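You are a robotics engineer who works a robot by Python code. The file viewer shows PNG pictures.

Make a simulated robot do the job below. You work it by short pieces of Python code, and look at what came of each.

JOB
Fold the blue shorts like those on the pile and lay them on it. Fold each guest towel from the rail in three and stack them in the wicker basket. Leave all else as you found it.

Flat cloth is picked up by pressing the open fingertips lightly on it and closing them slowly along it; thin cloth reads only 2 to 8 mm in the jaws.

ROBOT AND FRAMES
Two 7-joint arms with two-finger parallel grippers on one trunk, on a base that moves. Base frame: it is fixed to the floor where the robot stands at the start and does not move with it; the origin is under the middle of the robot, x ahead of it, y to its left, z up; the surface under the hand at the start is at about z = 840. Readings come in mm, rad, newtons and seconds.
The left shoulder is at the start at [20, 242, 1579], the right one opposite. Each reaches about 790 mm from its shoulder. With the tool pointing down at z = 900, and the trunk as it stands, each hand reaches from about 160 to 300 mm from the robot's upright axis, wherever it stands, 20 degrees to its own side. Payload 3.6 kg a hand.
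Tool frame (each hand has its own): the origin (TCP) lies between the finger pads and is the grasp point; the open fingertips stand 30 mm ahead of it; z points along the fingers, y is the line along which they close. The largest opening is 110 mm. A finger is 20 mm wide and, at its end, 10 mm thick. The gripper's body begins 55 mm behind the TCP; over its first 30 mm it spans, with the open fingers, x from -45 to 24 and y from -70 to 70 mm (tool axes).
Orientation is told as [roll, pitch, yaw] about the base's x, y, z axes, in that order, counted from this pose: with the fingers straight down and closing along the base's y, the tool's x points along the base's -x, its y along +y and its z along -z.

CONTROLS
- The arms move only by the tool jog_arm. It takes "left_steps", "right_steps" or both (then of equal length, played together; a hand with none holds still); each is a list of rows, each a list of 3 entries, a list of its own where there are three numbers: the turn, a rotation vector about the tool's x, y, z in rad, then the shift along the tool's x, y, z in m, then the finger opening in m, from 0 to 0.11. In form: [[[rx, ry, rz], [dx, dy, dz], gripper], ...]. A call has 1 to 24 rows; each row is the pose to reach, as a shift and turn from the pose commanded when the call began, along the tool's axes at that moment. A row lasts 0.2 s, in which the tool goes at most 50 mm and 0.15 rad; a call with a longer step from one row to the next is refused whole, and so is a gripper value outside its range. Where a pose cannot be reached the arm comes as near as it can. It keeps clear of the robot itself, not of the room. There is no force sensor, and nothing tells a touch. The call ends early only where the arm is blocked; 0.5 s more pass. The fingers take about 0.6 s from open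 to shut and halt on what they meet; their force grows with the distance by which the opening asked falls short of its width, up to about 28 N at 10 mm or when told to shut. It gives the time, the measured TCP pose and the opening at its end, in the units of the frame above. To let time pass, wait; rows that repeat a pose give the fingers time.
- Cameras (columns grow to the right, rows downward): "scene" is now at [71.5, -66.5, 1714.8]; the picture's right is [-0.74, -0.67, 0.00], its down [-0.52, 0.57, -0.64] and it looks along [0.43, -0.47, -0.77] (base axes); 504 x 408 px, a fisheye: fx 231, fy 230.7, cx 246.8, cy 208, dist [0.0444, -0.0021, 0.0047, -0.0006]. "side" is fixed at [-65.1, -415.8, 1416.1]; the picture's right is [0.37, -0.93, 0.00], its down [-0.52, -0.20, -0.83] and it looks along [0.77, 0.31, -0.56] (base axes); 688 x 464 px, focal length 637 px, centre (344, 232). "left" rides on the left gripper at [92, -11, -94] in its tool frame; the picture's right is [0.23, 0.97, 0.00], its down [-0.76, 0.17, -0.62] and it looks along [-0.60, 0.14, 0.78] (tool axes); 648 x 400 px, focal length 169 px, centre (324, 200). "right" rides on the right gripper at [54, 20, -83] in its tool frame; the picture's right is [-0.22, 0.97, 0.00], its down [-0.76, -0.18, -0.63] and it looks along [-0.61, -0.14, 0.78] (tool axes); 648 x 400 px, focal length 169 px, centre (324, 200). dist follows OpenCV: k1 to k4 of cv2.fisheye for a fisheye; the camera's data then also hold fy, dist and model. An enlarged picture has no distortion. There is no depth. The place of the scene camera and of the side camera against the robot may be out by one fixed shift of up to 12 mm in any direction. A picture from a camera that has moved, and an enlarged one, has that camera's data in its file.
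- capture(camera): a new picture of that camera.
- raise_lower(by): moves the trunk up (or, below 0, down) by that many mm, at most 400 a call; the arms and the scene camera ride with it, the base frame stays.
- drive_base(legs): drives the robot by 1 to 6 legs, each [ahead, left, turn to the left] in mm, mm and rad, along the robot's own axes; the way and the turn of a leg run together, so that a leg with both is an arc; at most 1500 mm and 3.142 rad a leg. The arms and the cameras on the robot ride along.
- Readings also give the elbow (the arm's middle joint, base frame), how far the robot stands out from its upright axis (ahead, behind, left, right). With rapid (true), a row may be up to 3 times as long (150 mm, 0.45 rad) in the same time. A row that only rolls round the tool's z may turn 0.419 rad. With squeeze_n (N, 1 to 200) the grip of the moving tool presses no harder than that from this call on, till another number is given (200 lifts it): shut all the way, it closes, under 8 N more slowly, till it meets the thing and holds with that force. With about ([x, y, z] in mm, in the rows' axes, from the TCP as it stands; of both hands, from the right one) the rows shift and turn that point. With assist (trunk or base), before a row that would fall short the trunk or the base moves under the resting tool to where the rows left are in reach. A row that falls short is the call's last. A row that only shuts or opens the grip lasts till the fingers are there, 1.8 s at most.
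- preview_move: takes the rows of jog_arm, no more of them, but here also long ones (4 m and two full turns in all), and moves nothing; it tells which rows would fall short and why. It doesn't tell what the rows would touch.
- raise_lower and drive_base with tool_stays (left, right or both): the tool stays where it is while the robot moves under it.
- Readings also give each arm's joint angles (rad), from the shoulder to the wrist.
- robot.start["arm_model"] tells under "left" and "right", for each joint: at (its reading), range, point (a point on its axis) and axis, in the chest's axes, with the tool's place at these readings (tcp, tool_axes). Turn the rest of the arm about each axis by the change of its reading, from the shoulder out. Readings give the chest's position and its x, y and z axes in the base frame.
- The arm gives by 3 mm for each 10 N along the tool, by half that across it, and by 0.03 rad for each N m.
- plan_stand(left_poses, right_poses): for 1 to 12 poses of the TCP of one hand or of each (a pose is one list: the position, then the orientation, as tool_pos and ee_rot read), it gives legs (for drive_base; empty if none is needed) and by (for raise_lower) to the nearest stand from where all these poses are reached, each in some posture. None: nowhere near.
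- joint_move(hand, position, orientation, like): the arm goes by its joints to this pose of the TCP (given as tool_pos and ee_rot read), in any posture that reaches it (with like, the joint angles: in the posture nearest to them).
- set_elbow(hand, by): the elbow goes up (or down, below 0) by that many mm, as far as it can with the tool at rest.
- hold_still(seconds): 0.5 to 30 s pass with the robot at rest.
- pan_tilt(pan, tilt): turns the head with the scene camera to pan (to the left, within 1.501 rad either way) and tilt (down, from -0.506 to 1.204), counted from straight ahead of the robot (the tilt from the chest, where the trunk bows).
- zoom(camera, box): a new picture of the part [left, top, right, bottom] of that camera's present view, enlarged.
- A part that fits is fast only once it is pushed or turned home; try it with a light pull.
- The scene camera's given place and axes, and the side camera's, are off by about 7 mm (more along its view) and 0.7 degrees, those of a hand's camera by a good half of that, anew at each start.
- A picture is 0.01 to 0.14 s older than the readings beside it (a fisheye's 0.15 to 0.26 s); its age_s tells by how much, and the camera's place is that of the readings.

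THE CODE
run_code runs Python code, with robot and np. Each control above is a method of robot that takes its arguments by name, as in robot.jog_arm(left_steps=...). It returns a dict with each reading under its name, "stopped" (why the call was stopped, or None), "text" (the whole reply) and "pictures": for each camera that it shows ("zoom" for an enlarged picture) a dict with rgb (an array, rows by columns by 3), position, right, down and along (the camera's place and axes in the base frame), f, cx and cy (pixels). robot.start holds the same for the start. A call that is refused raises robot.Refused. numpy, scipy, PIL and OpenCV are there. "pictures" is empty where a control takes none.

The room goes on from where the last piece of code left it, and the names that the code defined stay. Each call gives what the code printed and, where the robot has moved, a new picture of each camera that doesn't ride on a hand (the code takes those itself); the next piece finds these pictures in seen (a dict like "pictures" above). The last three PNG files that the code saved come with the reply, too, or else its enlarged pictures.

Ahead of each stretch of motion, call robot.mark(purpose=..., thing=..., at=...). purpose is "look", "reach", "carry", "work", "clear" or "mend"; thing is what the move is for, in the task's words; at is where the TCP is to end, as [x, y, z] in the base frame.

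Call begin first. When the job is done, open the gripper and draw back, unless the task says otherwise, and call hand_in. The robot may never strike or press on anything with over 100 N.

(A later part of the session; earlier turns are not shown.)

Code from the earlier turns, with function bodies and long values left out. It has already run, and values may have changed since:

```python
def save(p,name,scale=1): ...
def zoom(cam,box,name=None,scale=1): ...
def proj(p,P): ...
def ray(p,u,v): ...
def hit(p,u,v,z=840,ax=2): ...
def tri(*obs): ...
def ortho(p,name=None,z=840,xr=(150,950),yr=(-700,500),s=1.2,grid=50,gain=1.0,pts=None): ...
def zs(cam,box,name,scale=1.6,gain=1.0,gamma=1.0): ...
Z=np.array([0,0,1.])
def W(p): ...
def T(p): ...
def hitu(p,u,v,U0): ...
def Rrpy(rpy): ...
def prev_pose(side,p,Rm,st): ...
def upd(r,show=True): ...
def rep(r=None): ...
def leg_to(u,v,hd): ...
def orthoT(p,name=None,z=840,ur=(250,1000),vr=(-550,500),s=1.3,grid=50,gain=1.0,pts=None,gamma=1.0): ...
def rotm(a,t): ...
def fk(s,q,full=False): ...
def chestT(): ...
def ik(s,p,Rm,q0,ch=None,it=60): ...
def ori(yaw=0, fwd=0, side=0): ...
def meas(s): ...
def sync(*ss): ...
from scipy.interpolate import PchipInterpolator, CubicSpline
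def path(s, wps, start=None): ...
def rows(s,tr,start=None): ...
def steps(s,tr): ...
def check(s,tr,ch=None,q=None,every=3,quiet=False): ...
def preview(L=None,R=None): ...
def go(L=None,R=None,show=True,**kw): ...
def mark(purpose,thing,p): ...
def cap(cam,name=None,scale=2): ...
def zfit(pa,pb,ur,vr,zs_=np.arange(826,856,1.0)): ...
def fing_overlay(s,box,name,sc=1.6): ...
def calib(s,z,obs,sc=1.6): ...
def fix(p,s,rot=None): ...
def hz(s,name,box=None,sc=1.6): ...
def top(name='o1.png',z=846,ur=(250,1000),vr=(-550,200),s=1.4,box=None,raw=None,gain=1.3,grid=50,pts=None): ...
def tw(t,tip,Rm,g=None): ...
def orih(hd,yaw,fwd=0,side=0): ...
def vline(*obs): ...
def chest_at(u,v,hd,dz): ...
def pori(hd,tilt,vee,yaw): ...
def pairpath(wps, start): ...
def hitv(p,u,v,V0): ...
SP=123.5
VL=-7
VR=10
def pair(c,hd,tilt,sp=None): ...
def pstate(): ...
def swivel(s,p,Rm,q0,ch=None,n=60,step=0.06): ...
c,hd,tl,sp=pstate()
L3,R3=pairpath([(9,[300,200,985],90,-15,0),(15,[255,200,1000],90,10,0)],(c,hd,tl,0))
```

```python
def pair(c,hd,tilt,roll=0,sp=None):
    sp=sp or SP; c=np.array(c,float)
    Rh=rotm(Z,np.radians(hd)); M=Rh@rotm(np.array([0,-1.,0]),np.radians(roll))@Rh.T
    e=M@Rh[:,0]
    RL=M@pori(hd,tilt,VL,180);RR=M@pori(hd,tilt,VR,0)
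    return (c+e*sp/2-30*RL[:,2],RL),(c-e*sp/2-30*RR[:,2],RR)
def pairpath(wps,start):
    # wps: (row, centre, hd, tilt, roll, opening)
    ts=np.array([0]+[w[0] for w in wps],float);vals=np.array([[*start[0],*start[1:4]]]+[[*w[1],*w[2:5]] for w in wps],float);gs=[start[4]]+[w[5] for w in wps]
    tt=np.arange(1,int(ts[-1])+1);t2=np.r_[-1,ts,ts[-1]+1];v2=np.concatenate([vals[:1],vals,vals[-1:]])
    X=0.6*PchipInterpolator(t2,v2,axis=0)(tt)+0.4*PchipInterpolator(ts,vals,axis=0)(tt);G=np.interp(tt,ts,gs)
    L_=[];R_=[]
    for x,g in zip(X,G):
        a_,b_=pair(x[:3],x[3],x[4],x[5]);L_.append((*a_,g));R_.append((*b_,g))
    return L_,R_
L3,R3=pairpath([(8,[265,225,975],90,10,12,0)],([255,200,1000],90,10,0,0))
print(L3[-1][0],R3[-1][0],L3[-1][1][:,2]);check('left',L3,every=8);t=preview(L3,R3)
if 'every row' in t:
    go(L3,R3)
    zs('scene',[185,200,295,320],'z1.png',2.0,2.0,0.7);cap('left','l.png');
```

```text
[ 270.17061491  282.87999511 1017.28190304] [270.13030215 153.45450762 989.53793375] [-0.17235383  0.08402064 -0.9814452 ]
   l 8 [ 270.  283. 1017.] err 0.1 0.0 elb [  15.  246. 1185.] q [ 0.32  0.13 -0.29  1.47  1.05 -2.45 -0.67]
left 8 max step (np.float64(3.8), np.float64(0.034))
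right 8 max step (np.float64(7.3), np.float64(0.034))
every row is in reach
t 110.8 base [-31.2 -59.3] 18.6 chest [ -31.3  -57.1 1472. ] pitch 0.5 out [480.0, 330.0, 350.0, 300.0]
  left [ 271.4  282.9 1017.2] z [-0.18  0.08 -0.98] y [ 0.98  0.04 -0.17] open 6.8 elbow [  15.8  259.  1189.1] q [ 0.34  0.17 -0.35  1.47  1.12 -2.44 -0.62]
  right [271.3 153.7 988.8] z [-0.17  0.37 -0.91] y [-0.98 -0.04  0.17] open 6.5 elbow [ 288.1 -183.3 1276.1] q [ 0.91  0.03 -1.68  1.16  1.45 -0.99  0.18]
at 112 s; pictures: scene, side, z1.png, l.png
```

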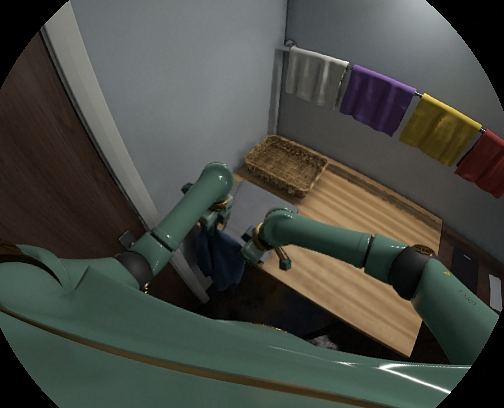

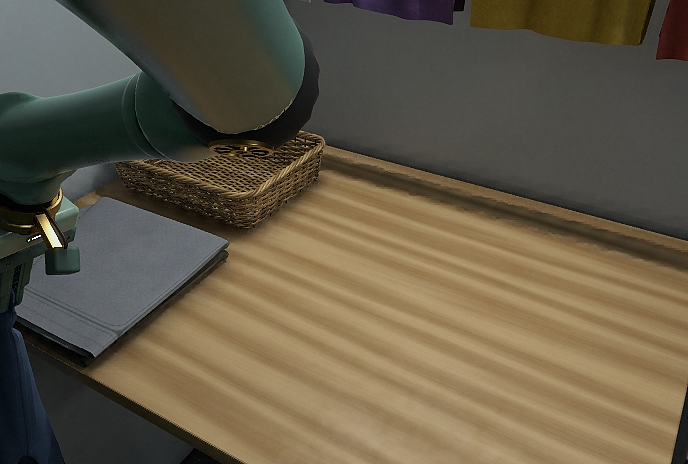

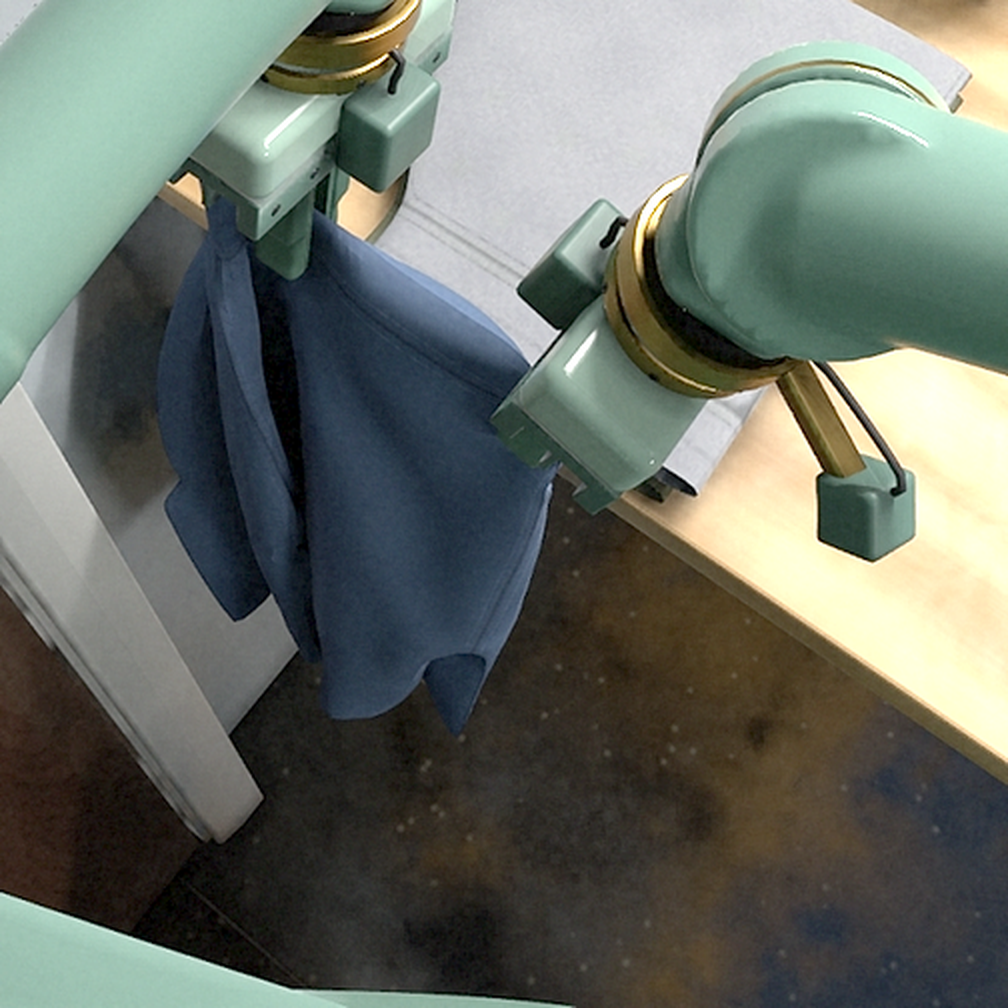

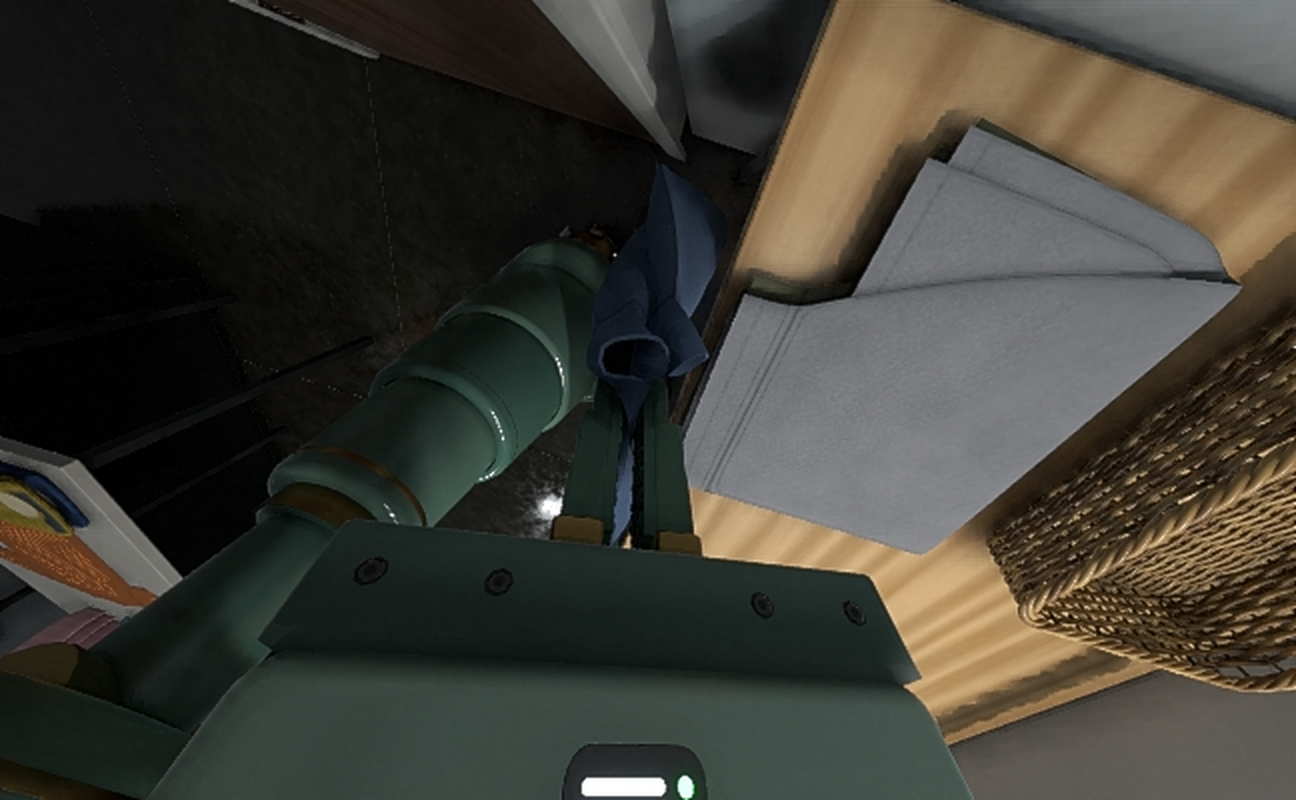

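```python
L3,R3=pairpath([(10,[262,222,985],90,10,-14,0)],([265,225,975],90,10,12,0))
cam=L3[-1][0]+L3[-1][1]@np.array([92,-11,-94]);print('camera',cam,L3[-1][0],R3[-1][0]);check('left',L3,every=10);t=preview(L3,R3)
if 'every row' in t and cam[1]<425:
    go(L3,R3)
    zs('scene',[185,200,295,320],'z1.png',2.0,2.0,0.7);cap('left','l.png');
```

```text
camera [ 270.59204987  412.29375136 1053.05985506] [267.17061491 292.55736133 997.62980288] [ 267.13030215  164.0683481  1029.43008785]
   l 10 [267. 293. 998.] err 0.1 0.0 elb [  24.  274. 1197.] q [ 0.38  0.18 -0.12  1.23  1.4  -2.35 -0.94]
left 10 max step (np.float64(2.9), np.float64(0.058))
right 10 max step (np.float64(5.4), np.float64(0.058))
every row is in reach
t 115.6 base [-31.2 -59.3] 18.6 chest [ -31.2  -56.8 1472. ] pitch 0.5 out [510.0, 330.0, 360.0, 310.0]
  left [268.  292.9 997.6] z [-0.17 -0.35 -0.92] y [ 0.98 -0.04 -0.17] open 6.8 elbow [  23.4  280.5 1198. ] q [ 0.39  0.21 -0.16  1.23  1.43 -2.33 -0.93]
  right [ 267.4  165.1 1028.9] z [-0.17 -0.07 -0.98] y [-0.99  0.04  0.17] open 6.5 elbow [ 262.2  -90.2 1321.2] q [ 1.05 -0.29 -1.73  0.81  1.82 -1.57  0.42]
at 116 s; pictures: scene, side, z1.png, l.png
```

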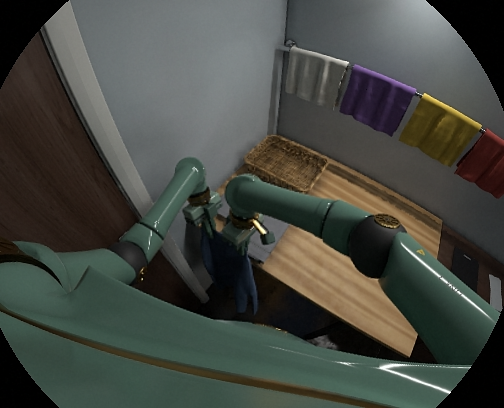

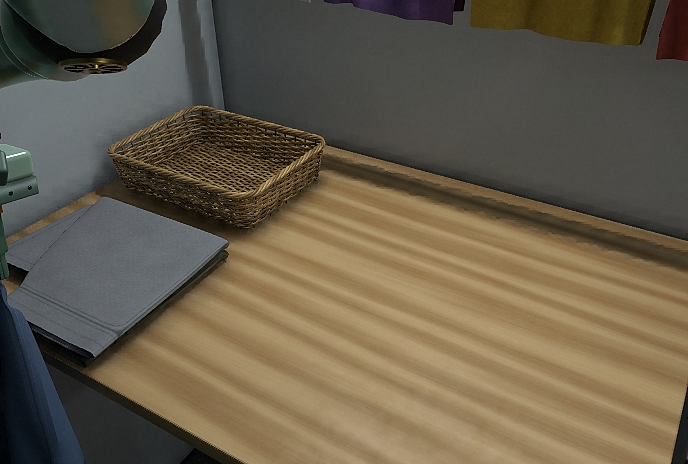

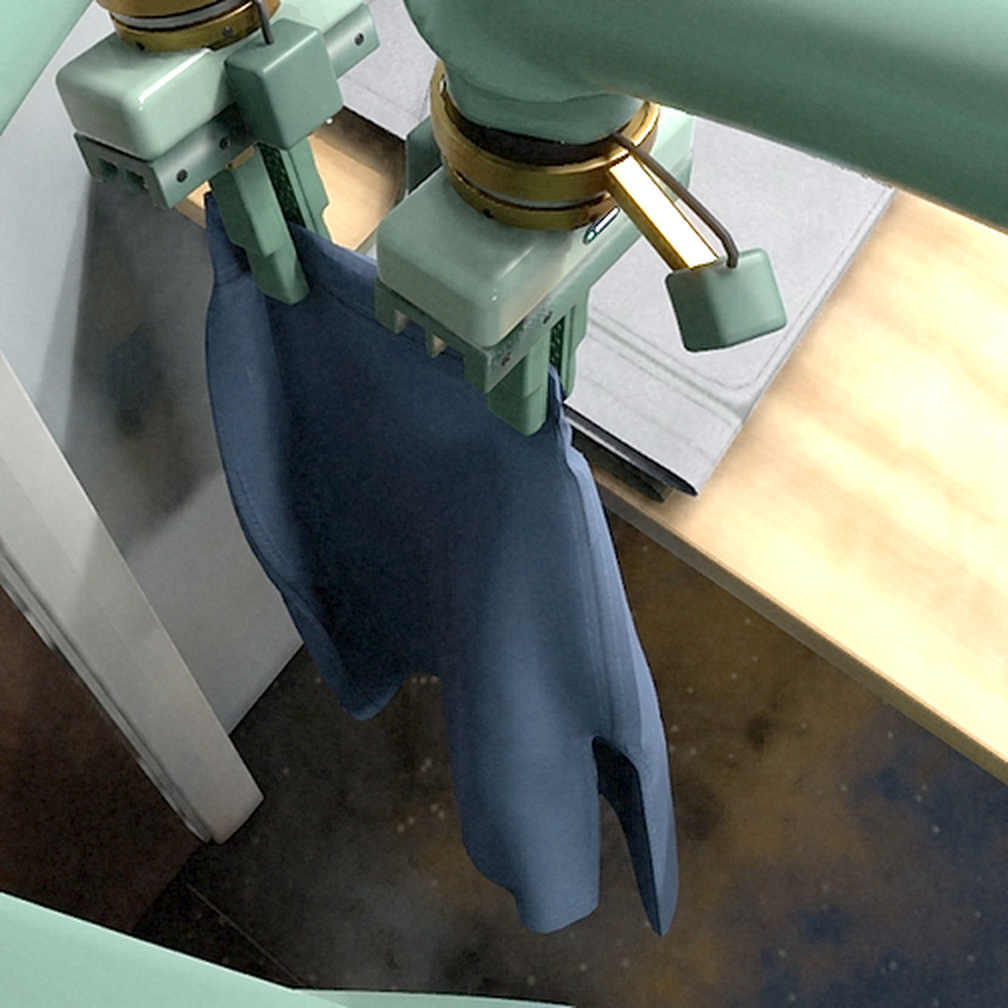

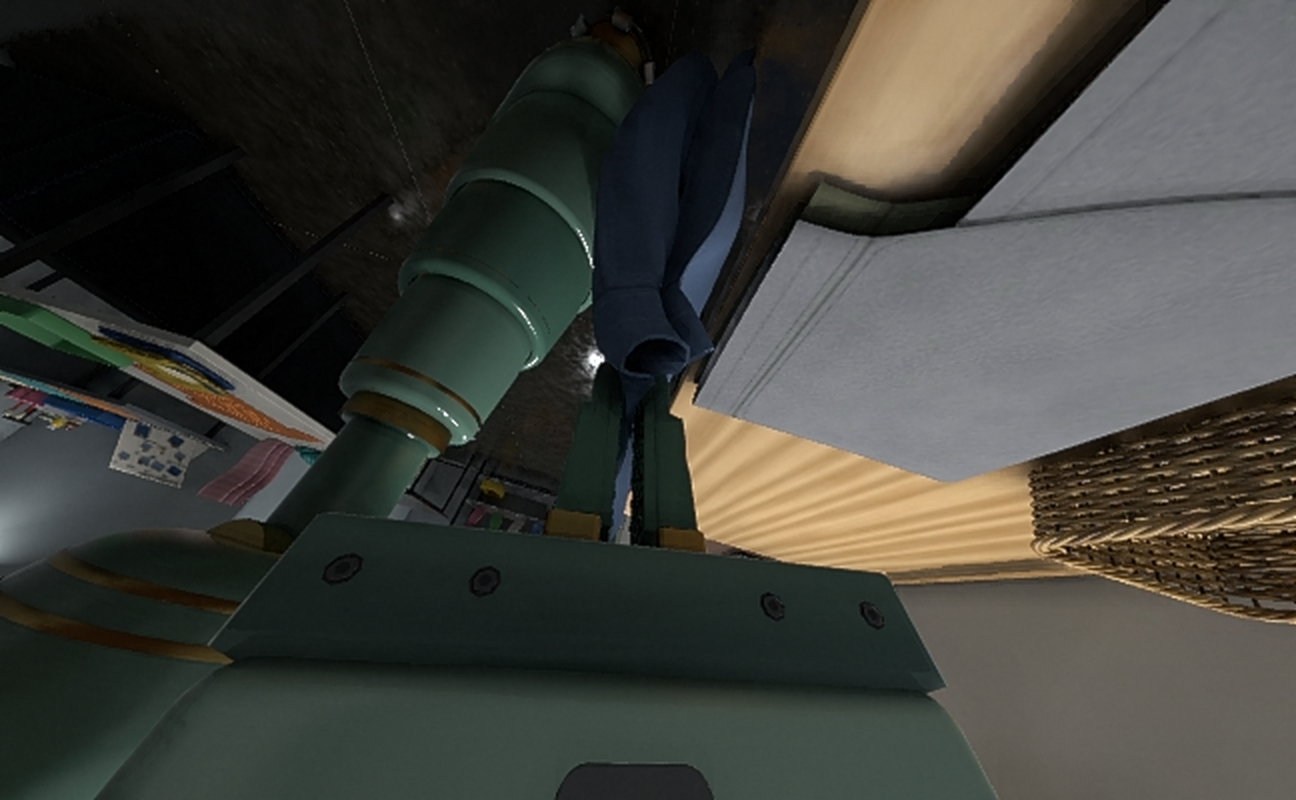

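```python
L3,R3=pairpath([(11,[365,212,945],90,-14,-13,0)],([262,222,985],90,10,-14,0))
check('left',L3,every=11);check('right',R3,every=11);t=preview(L3,R3)
if 'every row' in t:
    mark('carry','blue shorts',[590,215,1080])
    go(L3,R3)
    zs('scene',[185,190,295,310],'z1.png',2.0,2.0,0.7);cap('left','l.png');
```

```text
l 11 [358. 282. 958.] err 0.1 0.0 elb [  45.  258. 1201.] q [ 0.43  0.11 -0.1   1.02  1.02 -1.56 -1.48]
   r 11 [358. 153. 988.] err 0.1 0.0 elb [ 250.  -84. 1312.] q [ 1.02 -0.32 -1.87  0.64  1.41 -1.32  0.31]
left 11 max step (np.float64(11.7), np.float64(0.049))
right 11 max step (np.float64(11.8), np.float64(0.049))
every row is in reach
t 122.2 base [-31.2 -59.3] 18.6 chest [ -31.5  -57.  1471.9] pitch 0.5 out [530.0, 330.0, 340.0, 310.0]
  left [358.  282.5 958.4] z [ 0.24 -0.33 -0.91] y [0.97 0.06 0.23] open 6.6 elbow [  42.5  267.6 1203.1] q [ 0.44  0.15 -0.18  1.02  1.07 -1.53 -1.45]
  right [358.2 153.4 987.8] z [ 0.23 -0.05 -0.97] y [-0.97 -0.06 -0.23] open 6.3 elbow [ 248.6  -81.2 1315. ] q [ 1.03 -0.34 -1.92  0.61  1.46 -1.3   0.29]
at 123 s; pictures: scene, side, z1.png, l.png
```

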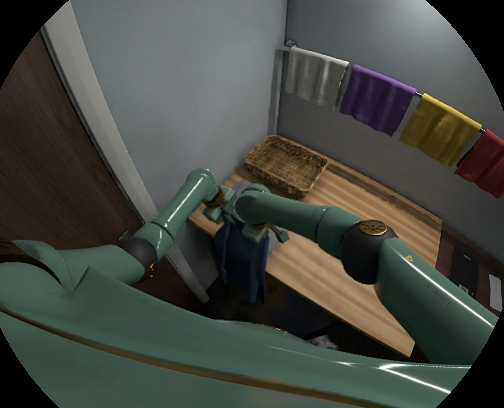

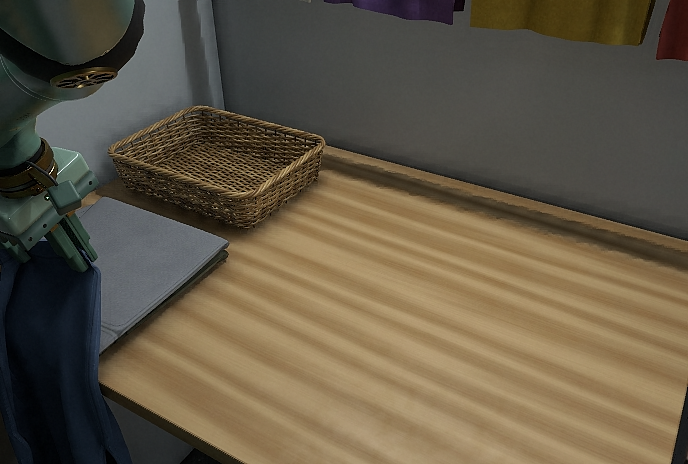

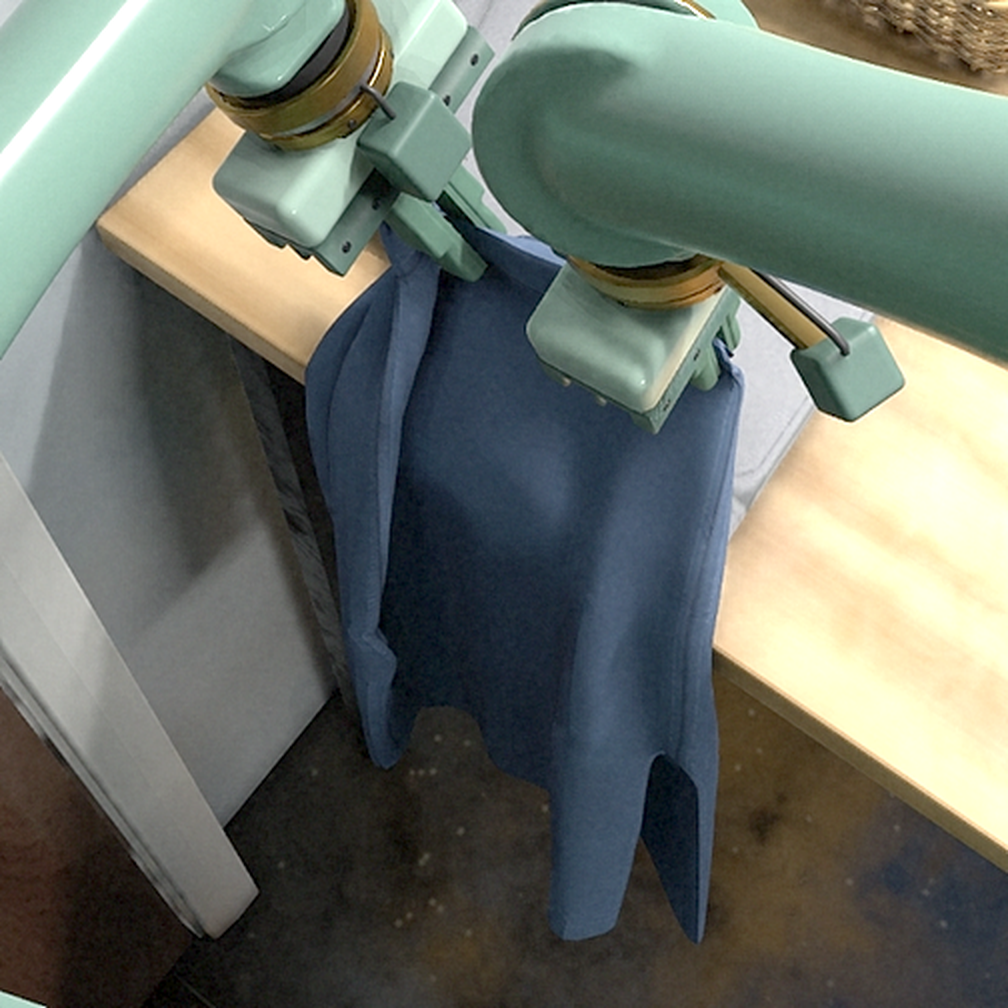

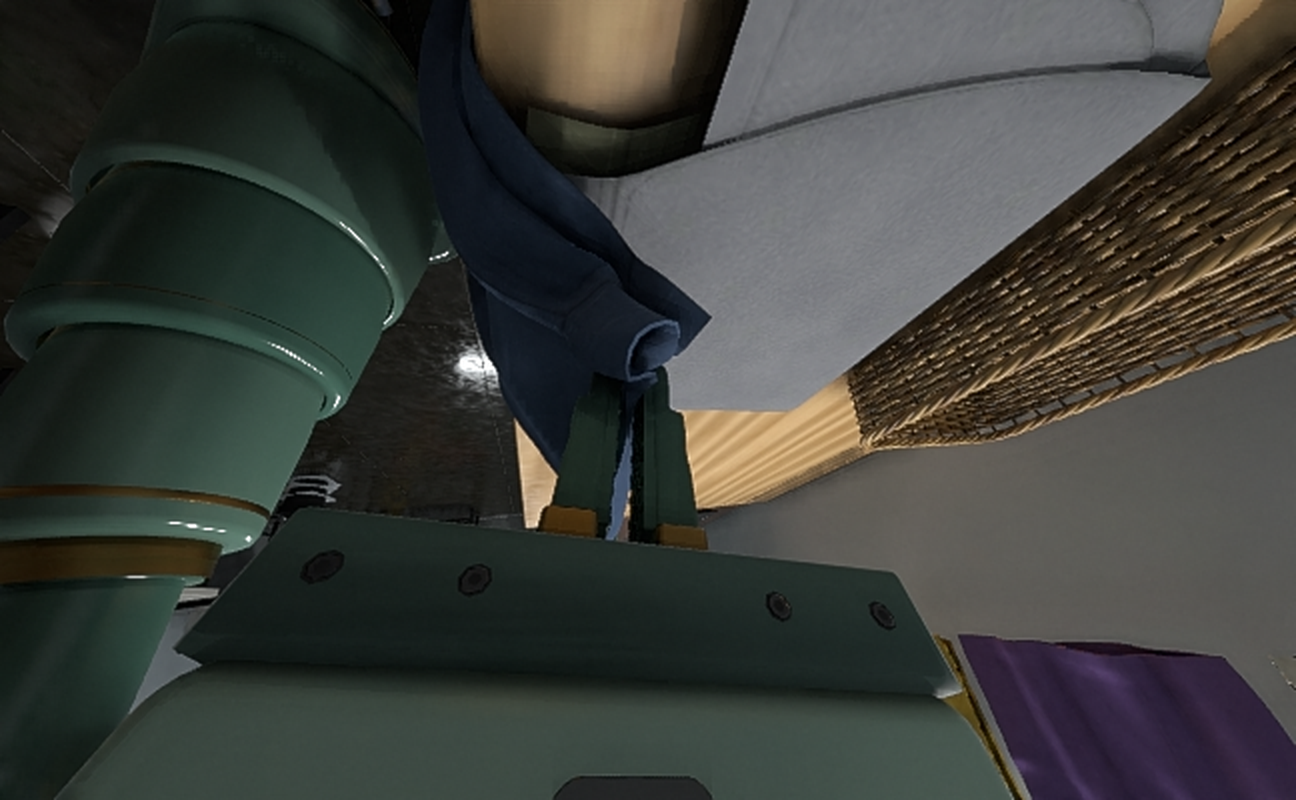

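```python
upd(robot.drive_base(legs=[leg_to(58,-42,19)]));sync();print(pstate())
zs('scene',[195,190,305,310],'z1.png',2.0,2.0,0.7);cap('left','l.png');cap('side','s.png');
```

```text
t 126.6 base [ 50.2 -40.5] 18.7 chest [  55.9  -39.8 1471.9] pitch 0.5 out [530.0, 320.0, 340.0, 310.0]
  left [444.1 301.6 958.9] z [ 0.24 -0.33 -0.91] y [0.97 0.06 0.23] open 6.8 elbow [ 129.7  285.2 1202.9] q [ 0.44  0.15 -0.18  1.02  1.07 -1.54 -1.45]
  right [444.6 172.3 988.2] z [ 0.24 -0.04 -0.97] y [-0.97 -0.06 -0.23] open 6.3 elbow [ 339.2  -64.3 1315. ] q [ 1.03 -0.33 -1.92  0.63  1.45 -1.3   0.3 ]
(array([451.51486255, 231.36666357, 945.29668701]), np.float64(90.22246120614528), np.float64(-13.557406562168708), np.float64(123.77132809752541))
at 127 s; pictures: scene, side, z1.png, l.png, s.png
```

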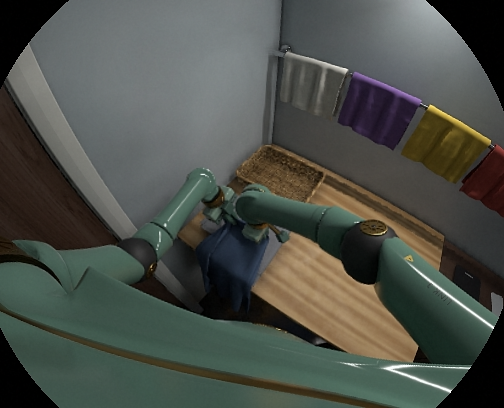

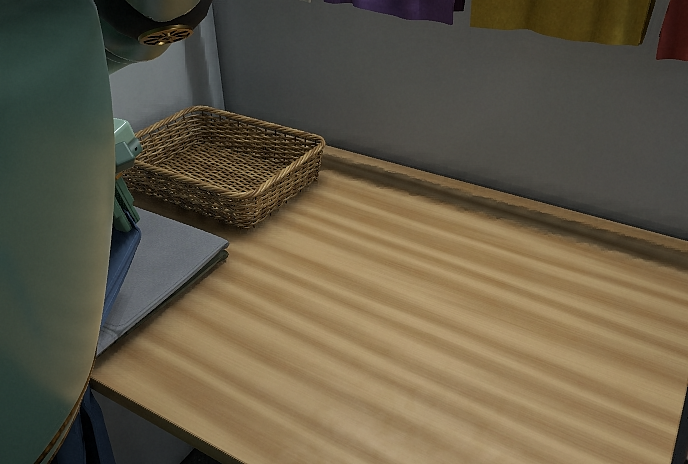

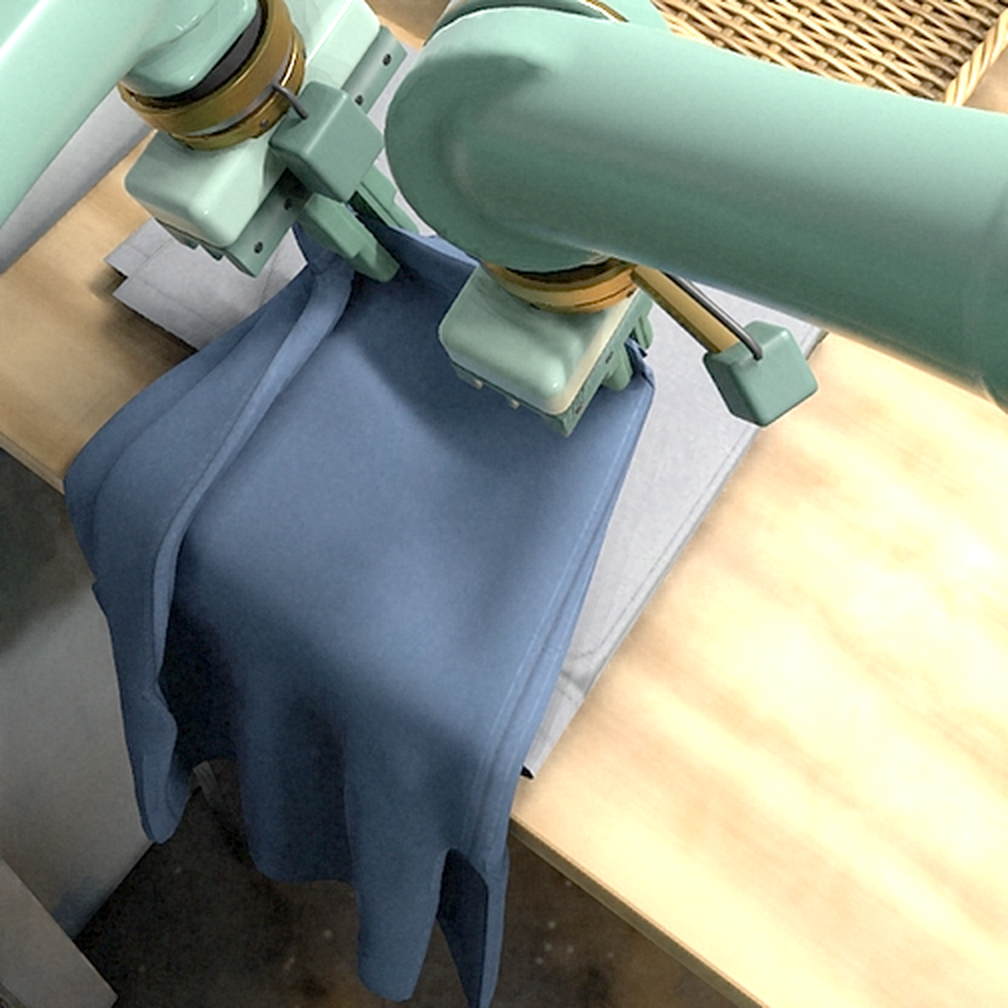

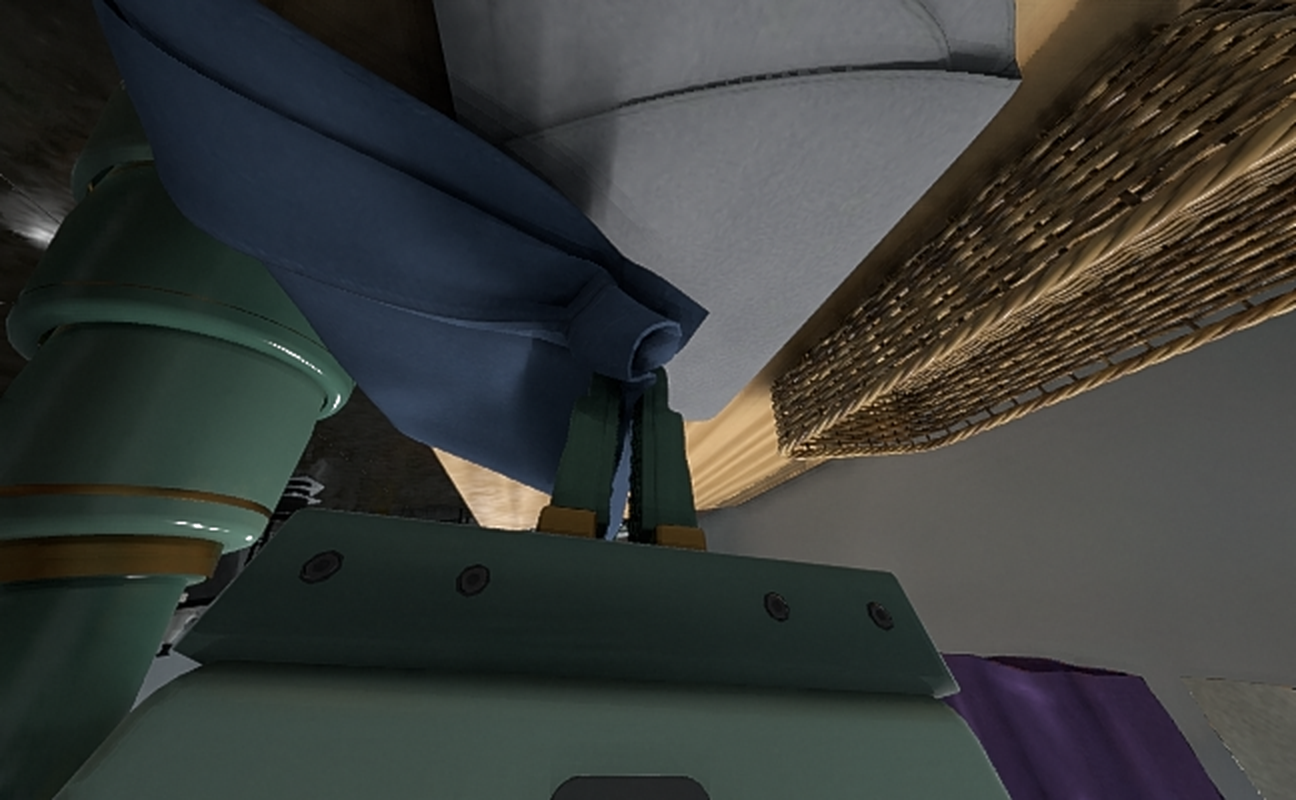

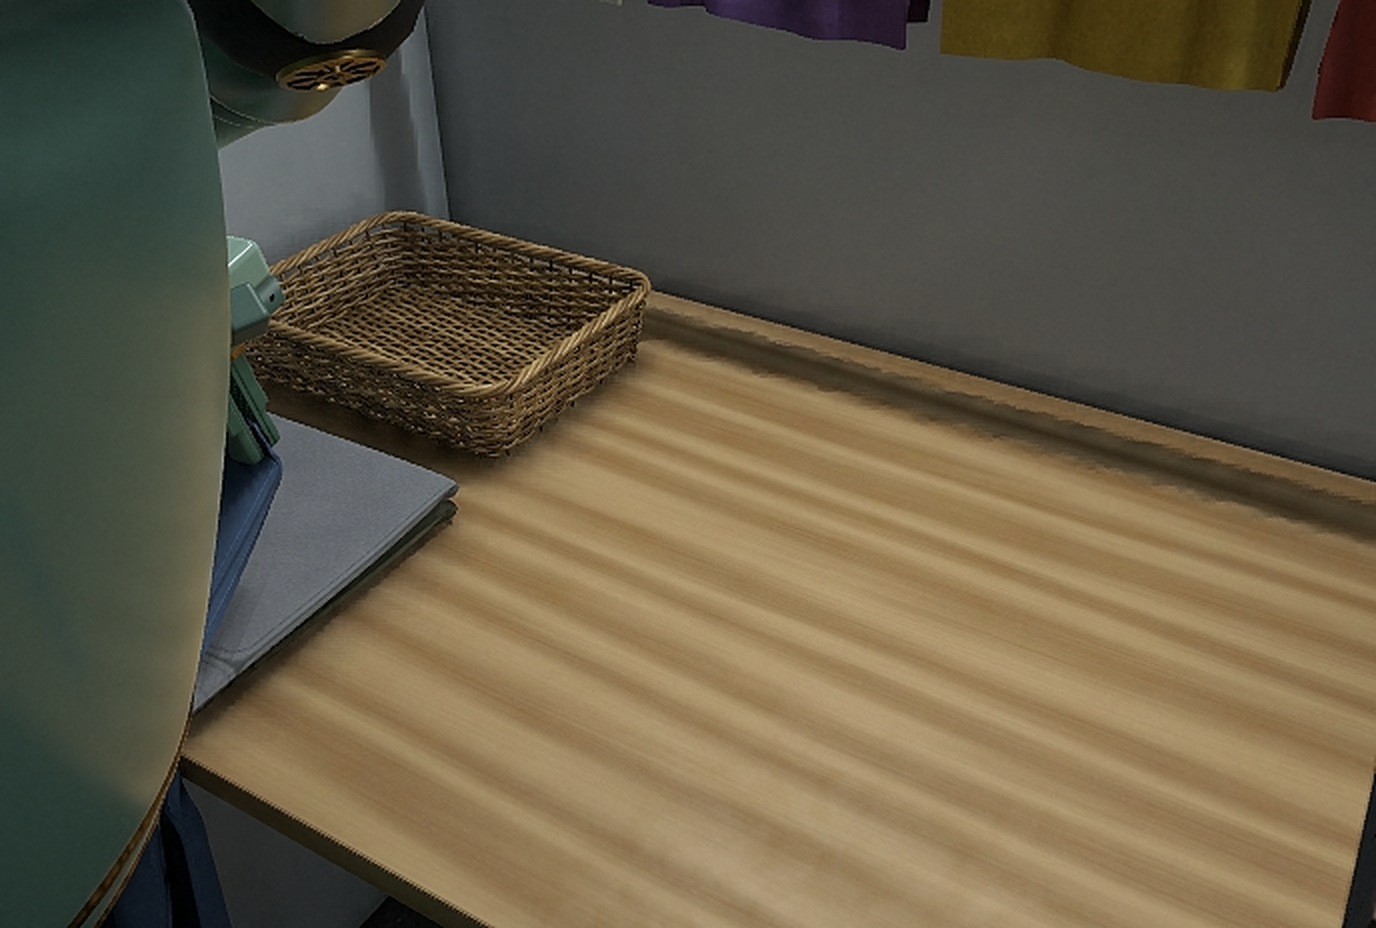

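```python
upd(robot.raise_lower(by=-100,tool_stays='both'));sync()
c,hd,tl,sp=pstate()
L3,R3=pairpath([(9,[570,226,975],90,-35,-8,0),(18,[665,220,1065],90,-48,-3,0)],(c,hd,tl,-13,0))
check('left',L3,every=6);check('right',R3,every=6);t=preview(L3,R3)
if 'every row' in t:
    go(L3,R3)
    top('o1.png',z=875,ur=(250,700),vr=(50,500),s=2.2,raw='z1.png',grid=25,gain=1.7);cap('side','s.png');
```

```text
t 129.3 base [ 50.  -40.5] 18.7 chest [  64.7  -36.8 1372.2] pitch 1.9 out [530.0, 320.0, 360.0, 300.0]
  left [443.9 301.7 959.3] z [ 0.24 -0.33 -0.91] y [0.97 0.06 0.23] open 6.8 elbow [ 119.1  295.6 1097.1] q [ 0.41  0.19 -0.14  1.44  1.26 -1.97 -1.07]
  right [445.1 172.4 988.4] z [ 0.24 -0.04 -0.97] y [-0.97 -0.06 -0.23] open 6.3 elbow [ 406.5  -91.5 1272.2] q [ 1.29 -0.17 -1.85  1.13  1.61 -1.58  0.61]
   l 6 [514. 297. 976.] err 0.0 0.0 elb [ 145.  283. 1105.] q [ 0.48  0.12 -0.15  1.35  1.04 -1.62 -1.29]
   l 12 [ 588.  291. 1017.] err 0.3 0.0 elb [ 183.  275. 1126.] q [ 0.61  0.06 -0.19  1.22  0.88 -1.32 -1.43]
   l 18 [ 643.  286. 1081.] err 0.1 0.0 elb [ 221.  272. 1157.] q [ 0.76  0.02 -0.22  1.13  0.8  -1.22 -1.45]
   r 6 [514. 167. 998.] err 0.0 0.0 elb [ 418. -104. 1279.] q [ 1.33 -0.11 -1.91  1.13  1.36 -1.47  0.6 ]
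   r 12 [ 589.  160. 1031.] err 0.2 0.0 elb [ 432. -120. 1294.] q [ 1.39 -0.05 -1.95  1.11  1.14 -1.36  0.59]
   r 18 [ 643.  154. 1088.] err 0.1 0.0 elb [ 445. -134. 1323.] q [ 1.48  0.01 -1.94  1.12  1.05 -1.29  0.56]
left 18 max step (np.float64(17.1), np.float64(0.051))
right 18 max step (np.float64(16.1), np.float64(0.051))
every row is in reach
t 133.5 base [ 50.  -40.5] 18.7 chest [  65.3  -37.  1371.8] pitch 1.9 out [700.0, 320.0, 300.0, 300.0]
  left [ 643.6  285.9 1080.8] z [ 0.74 -0.16 -0.66] y [0.67 0.04 0.74] open 6.5 elbow [ 221.1  273.  1157.2] q [ 0.76  0.02 -0.22  1.13  0.81 -1.22 -1.44]
  right [ 643.8  154.7 1087.3] z [ 0.73  0.14 -0.67] y [-0.67 -0.04 -0.74] open 6.3 elbow [ 445.1 -134.6 1320. ] q [ 1.47  0.   -1.93  1.12  1.04 -1.3   0.56]
at 134 s; pictures: scene, side, z1.png, o1.png, s.png
```

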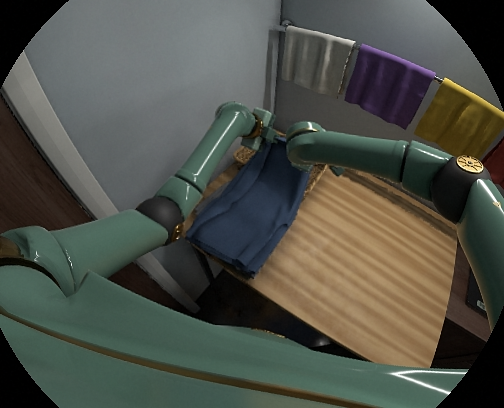

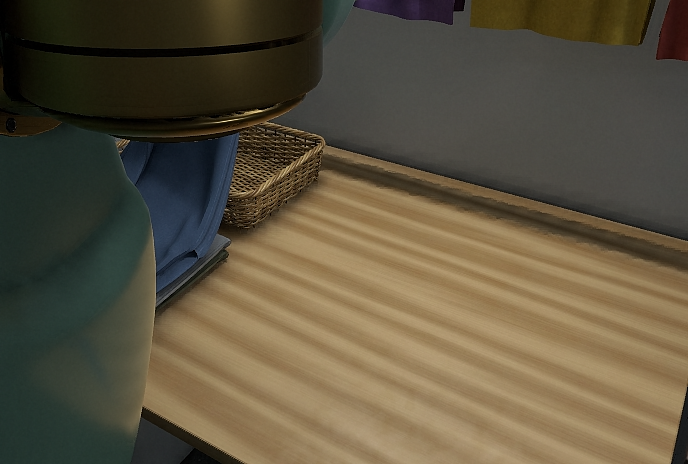

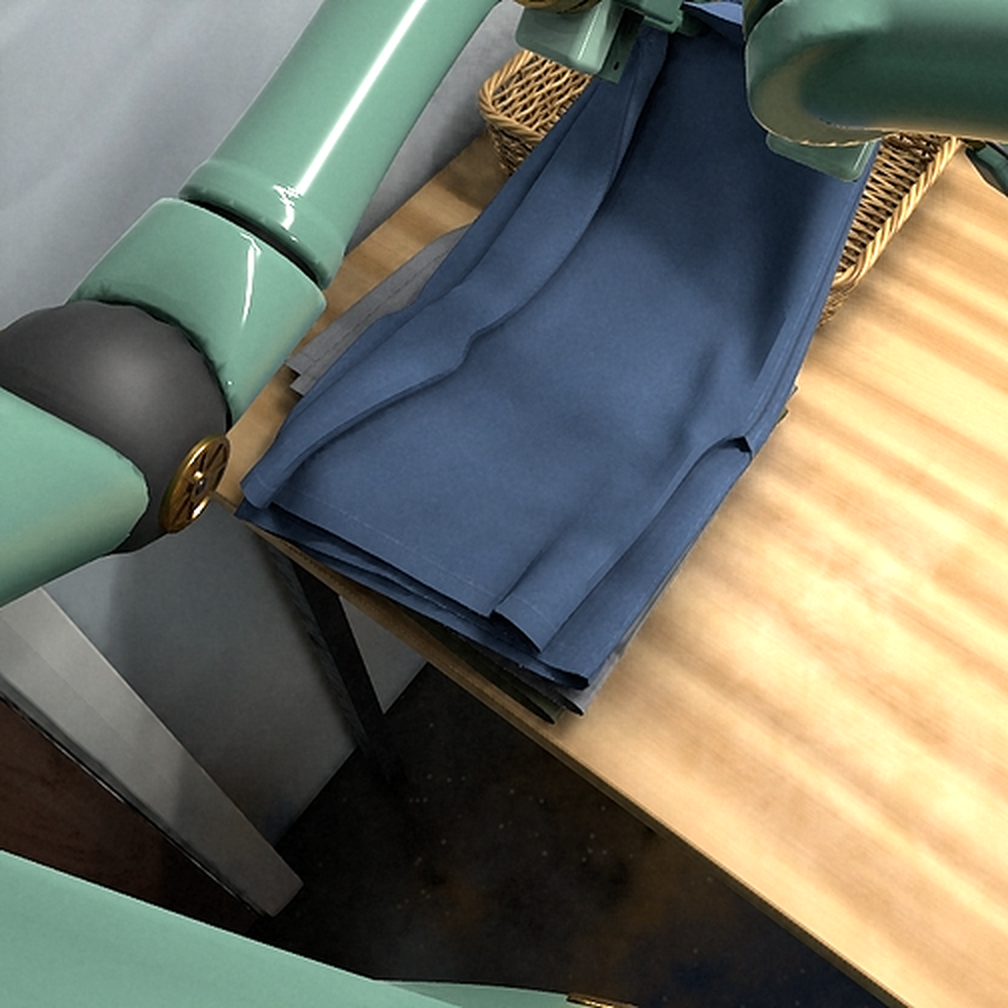

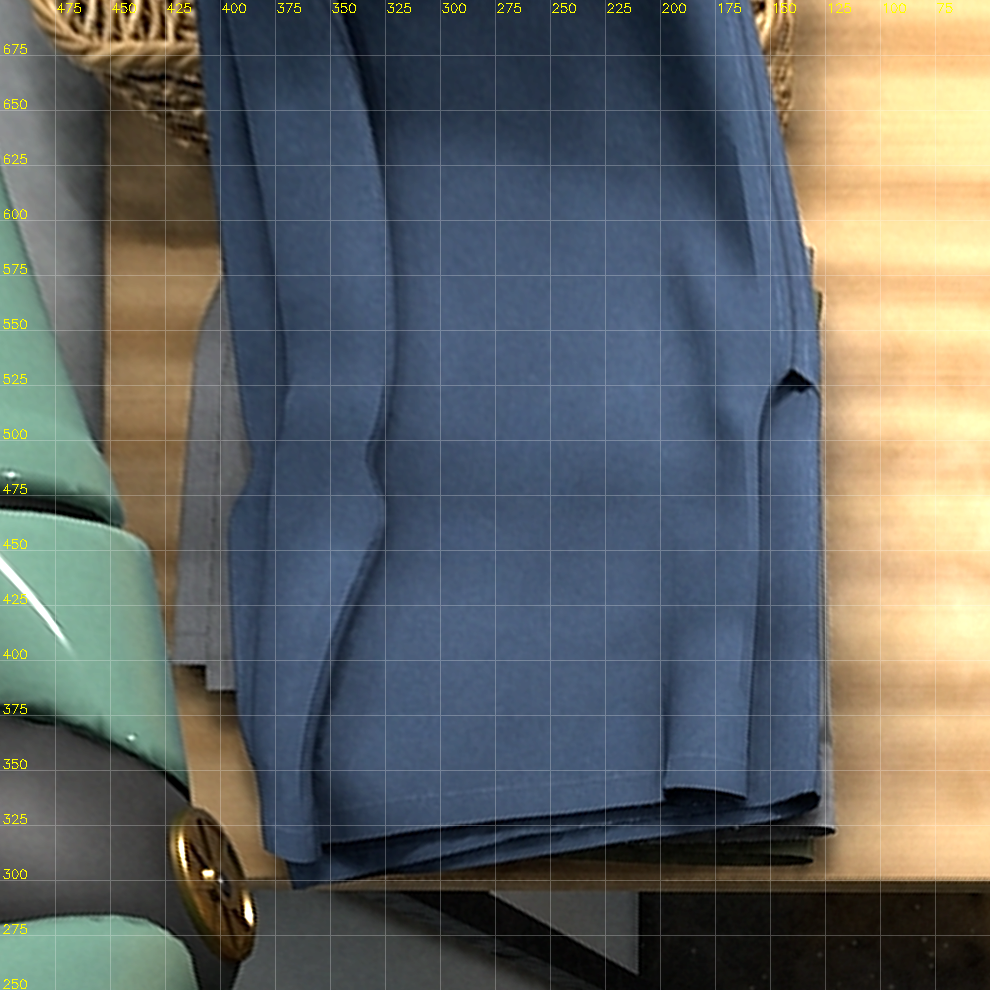

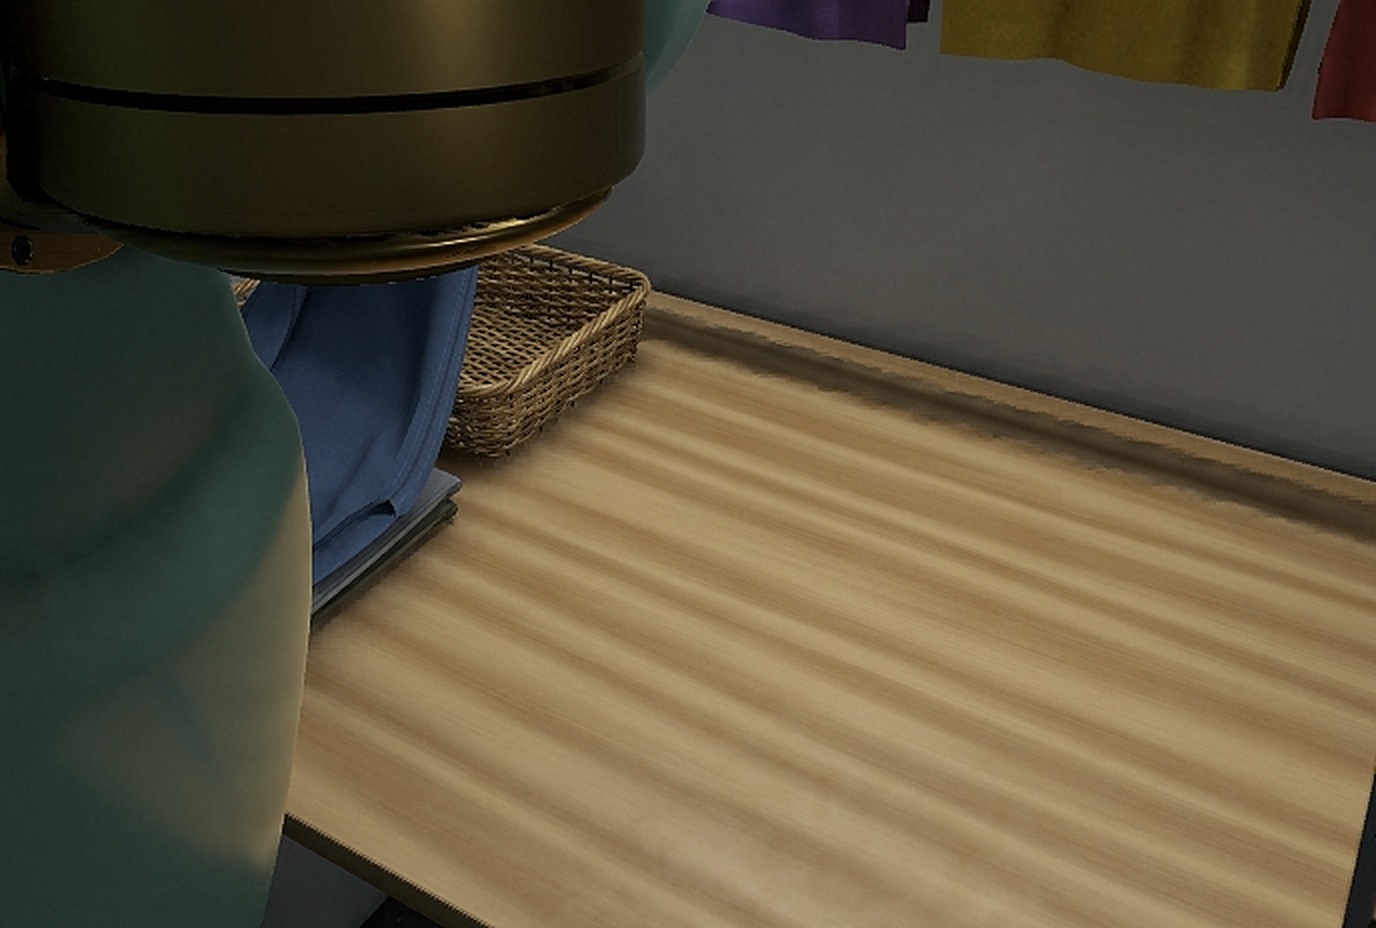

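```python
L3,R3=pairpath([(8,[700,226,1125],87,-52,4,0)],([665,220,1065],90,-48,-3,0))
check('left',L3,every=8);check('right',R3,every=8);t=preview(L3,R3)
if 'every row' in t:
    go(L3,R3)
    top('o1.png',z=878,ur=(250,700),vr=(50,500),s=2.2,raw='z1.png',grid=25,gain=1.7);cap('side','s.png');
```

```text
l 8 [ 680.  291. 1148.] err 0.0 0.0 elb [ 253.  279. 1197.] q [ 0.93  0.01 -0.26  1.04  0.78 -1.21 -1.51]
   r 8 [ 673.  159. 1138.] err 0.0 0.0 elb [ 450. -139. 1341.] q [ 1.54  0.03 -1.9   1.1   1.   -1.27  0.63]
left 8 max step (np.float64(12.2), np.float64(0.024))
right 8 max step (np.float64(9.4), np.float64(0.024))
every row is in reach
t 136.2 base [ 50.  -40.5] 18.7 chest [  65.2  -36.8 1372.5] pitch 1.9 out [730.0, 320.0, 300.0, 300.0]
  left [ 680.7  290.6 1146.5] z [ 0.78 -0.12 -0.62] y [ 0.61 -0.09  0.79] open 6.5 elbow [ 252.8  279.4 1197.8] q [ 0.93  0.01 -0.26  1.03  0.79 -1.2  -1.52]
  right [ 673.3  159.6 1137.7] z [ 0.79  0.18 -0.59] y [-0.61  0.08 -0.79] open 6.3 elbow [ 450.  -139.1 1341. ] q [ 1.53  0.02 -1.9   1.1   0.99 -1.26  0.62]
at 136 s; pictures: scene, side, z1.png, o1.png, s.png
```

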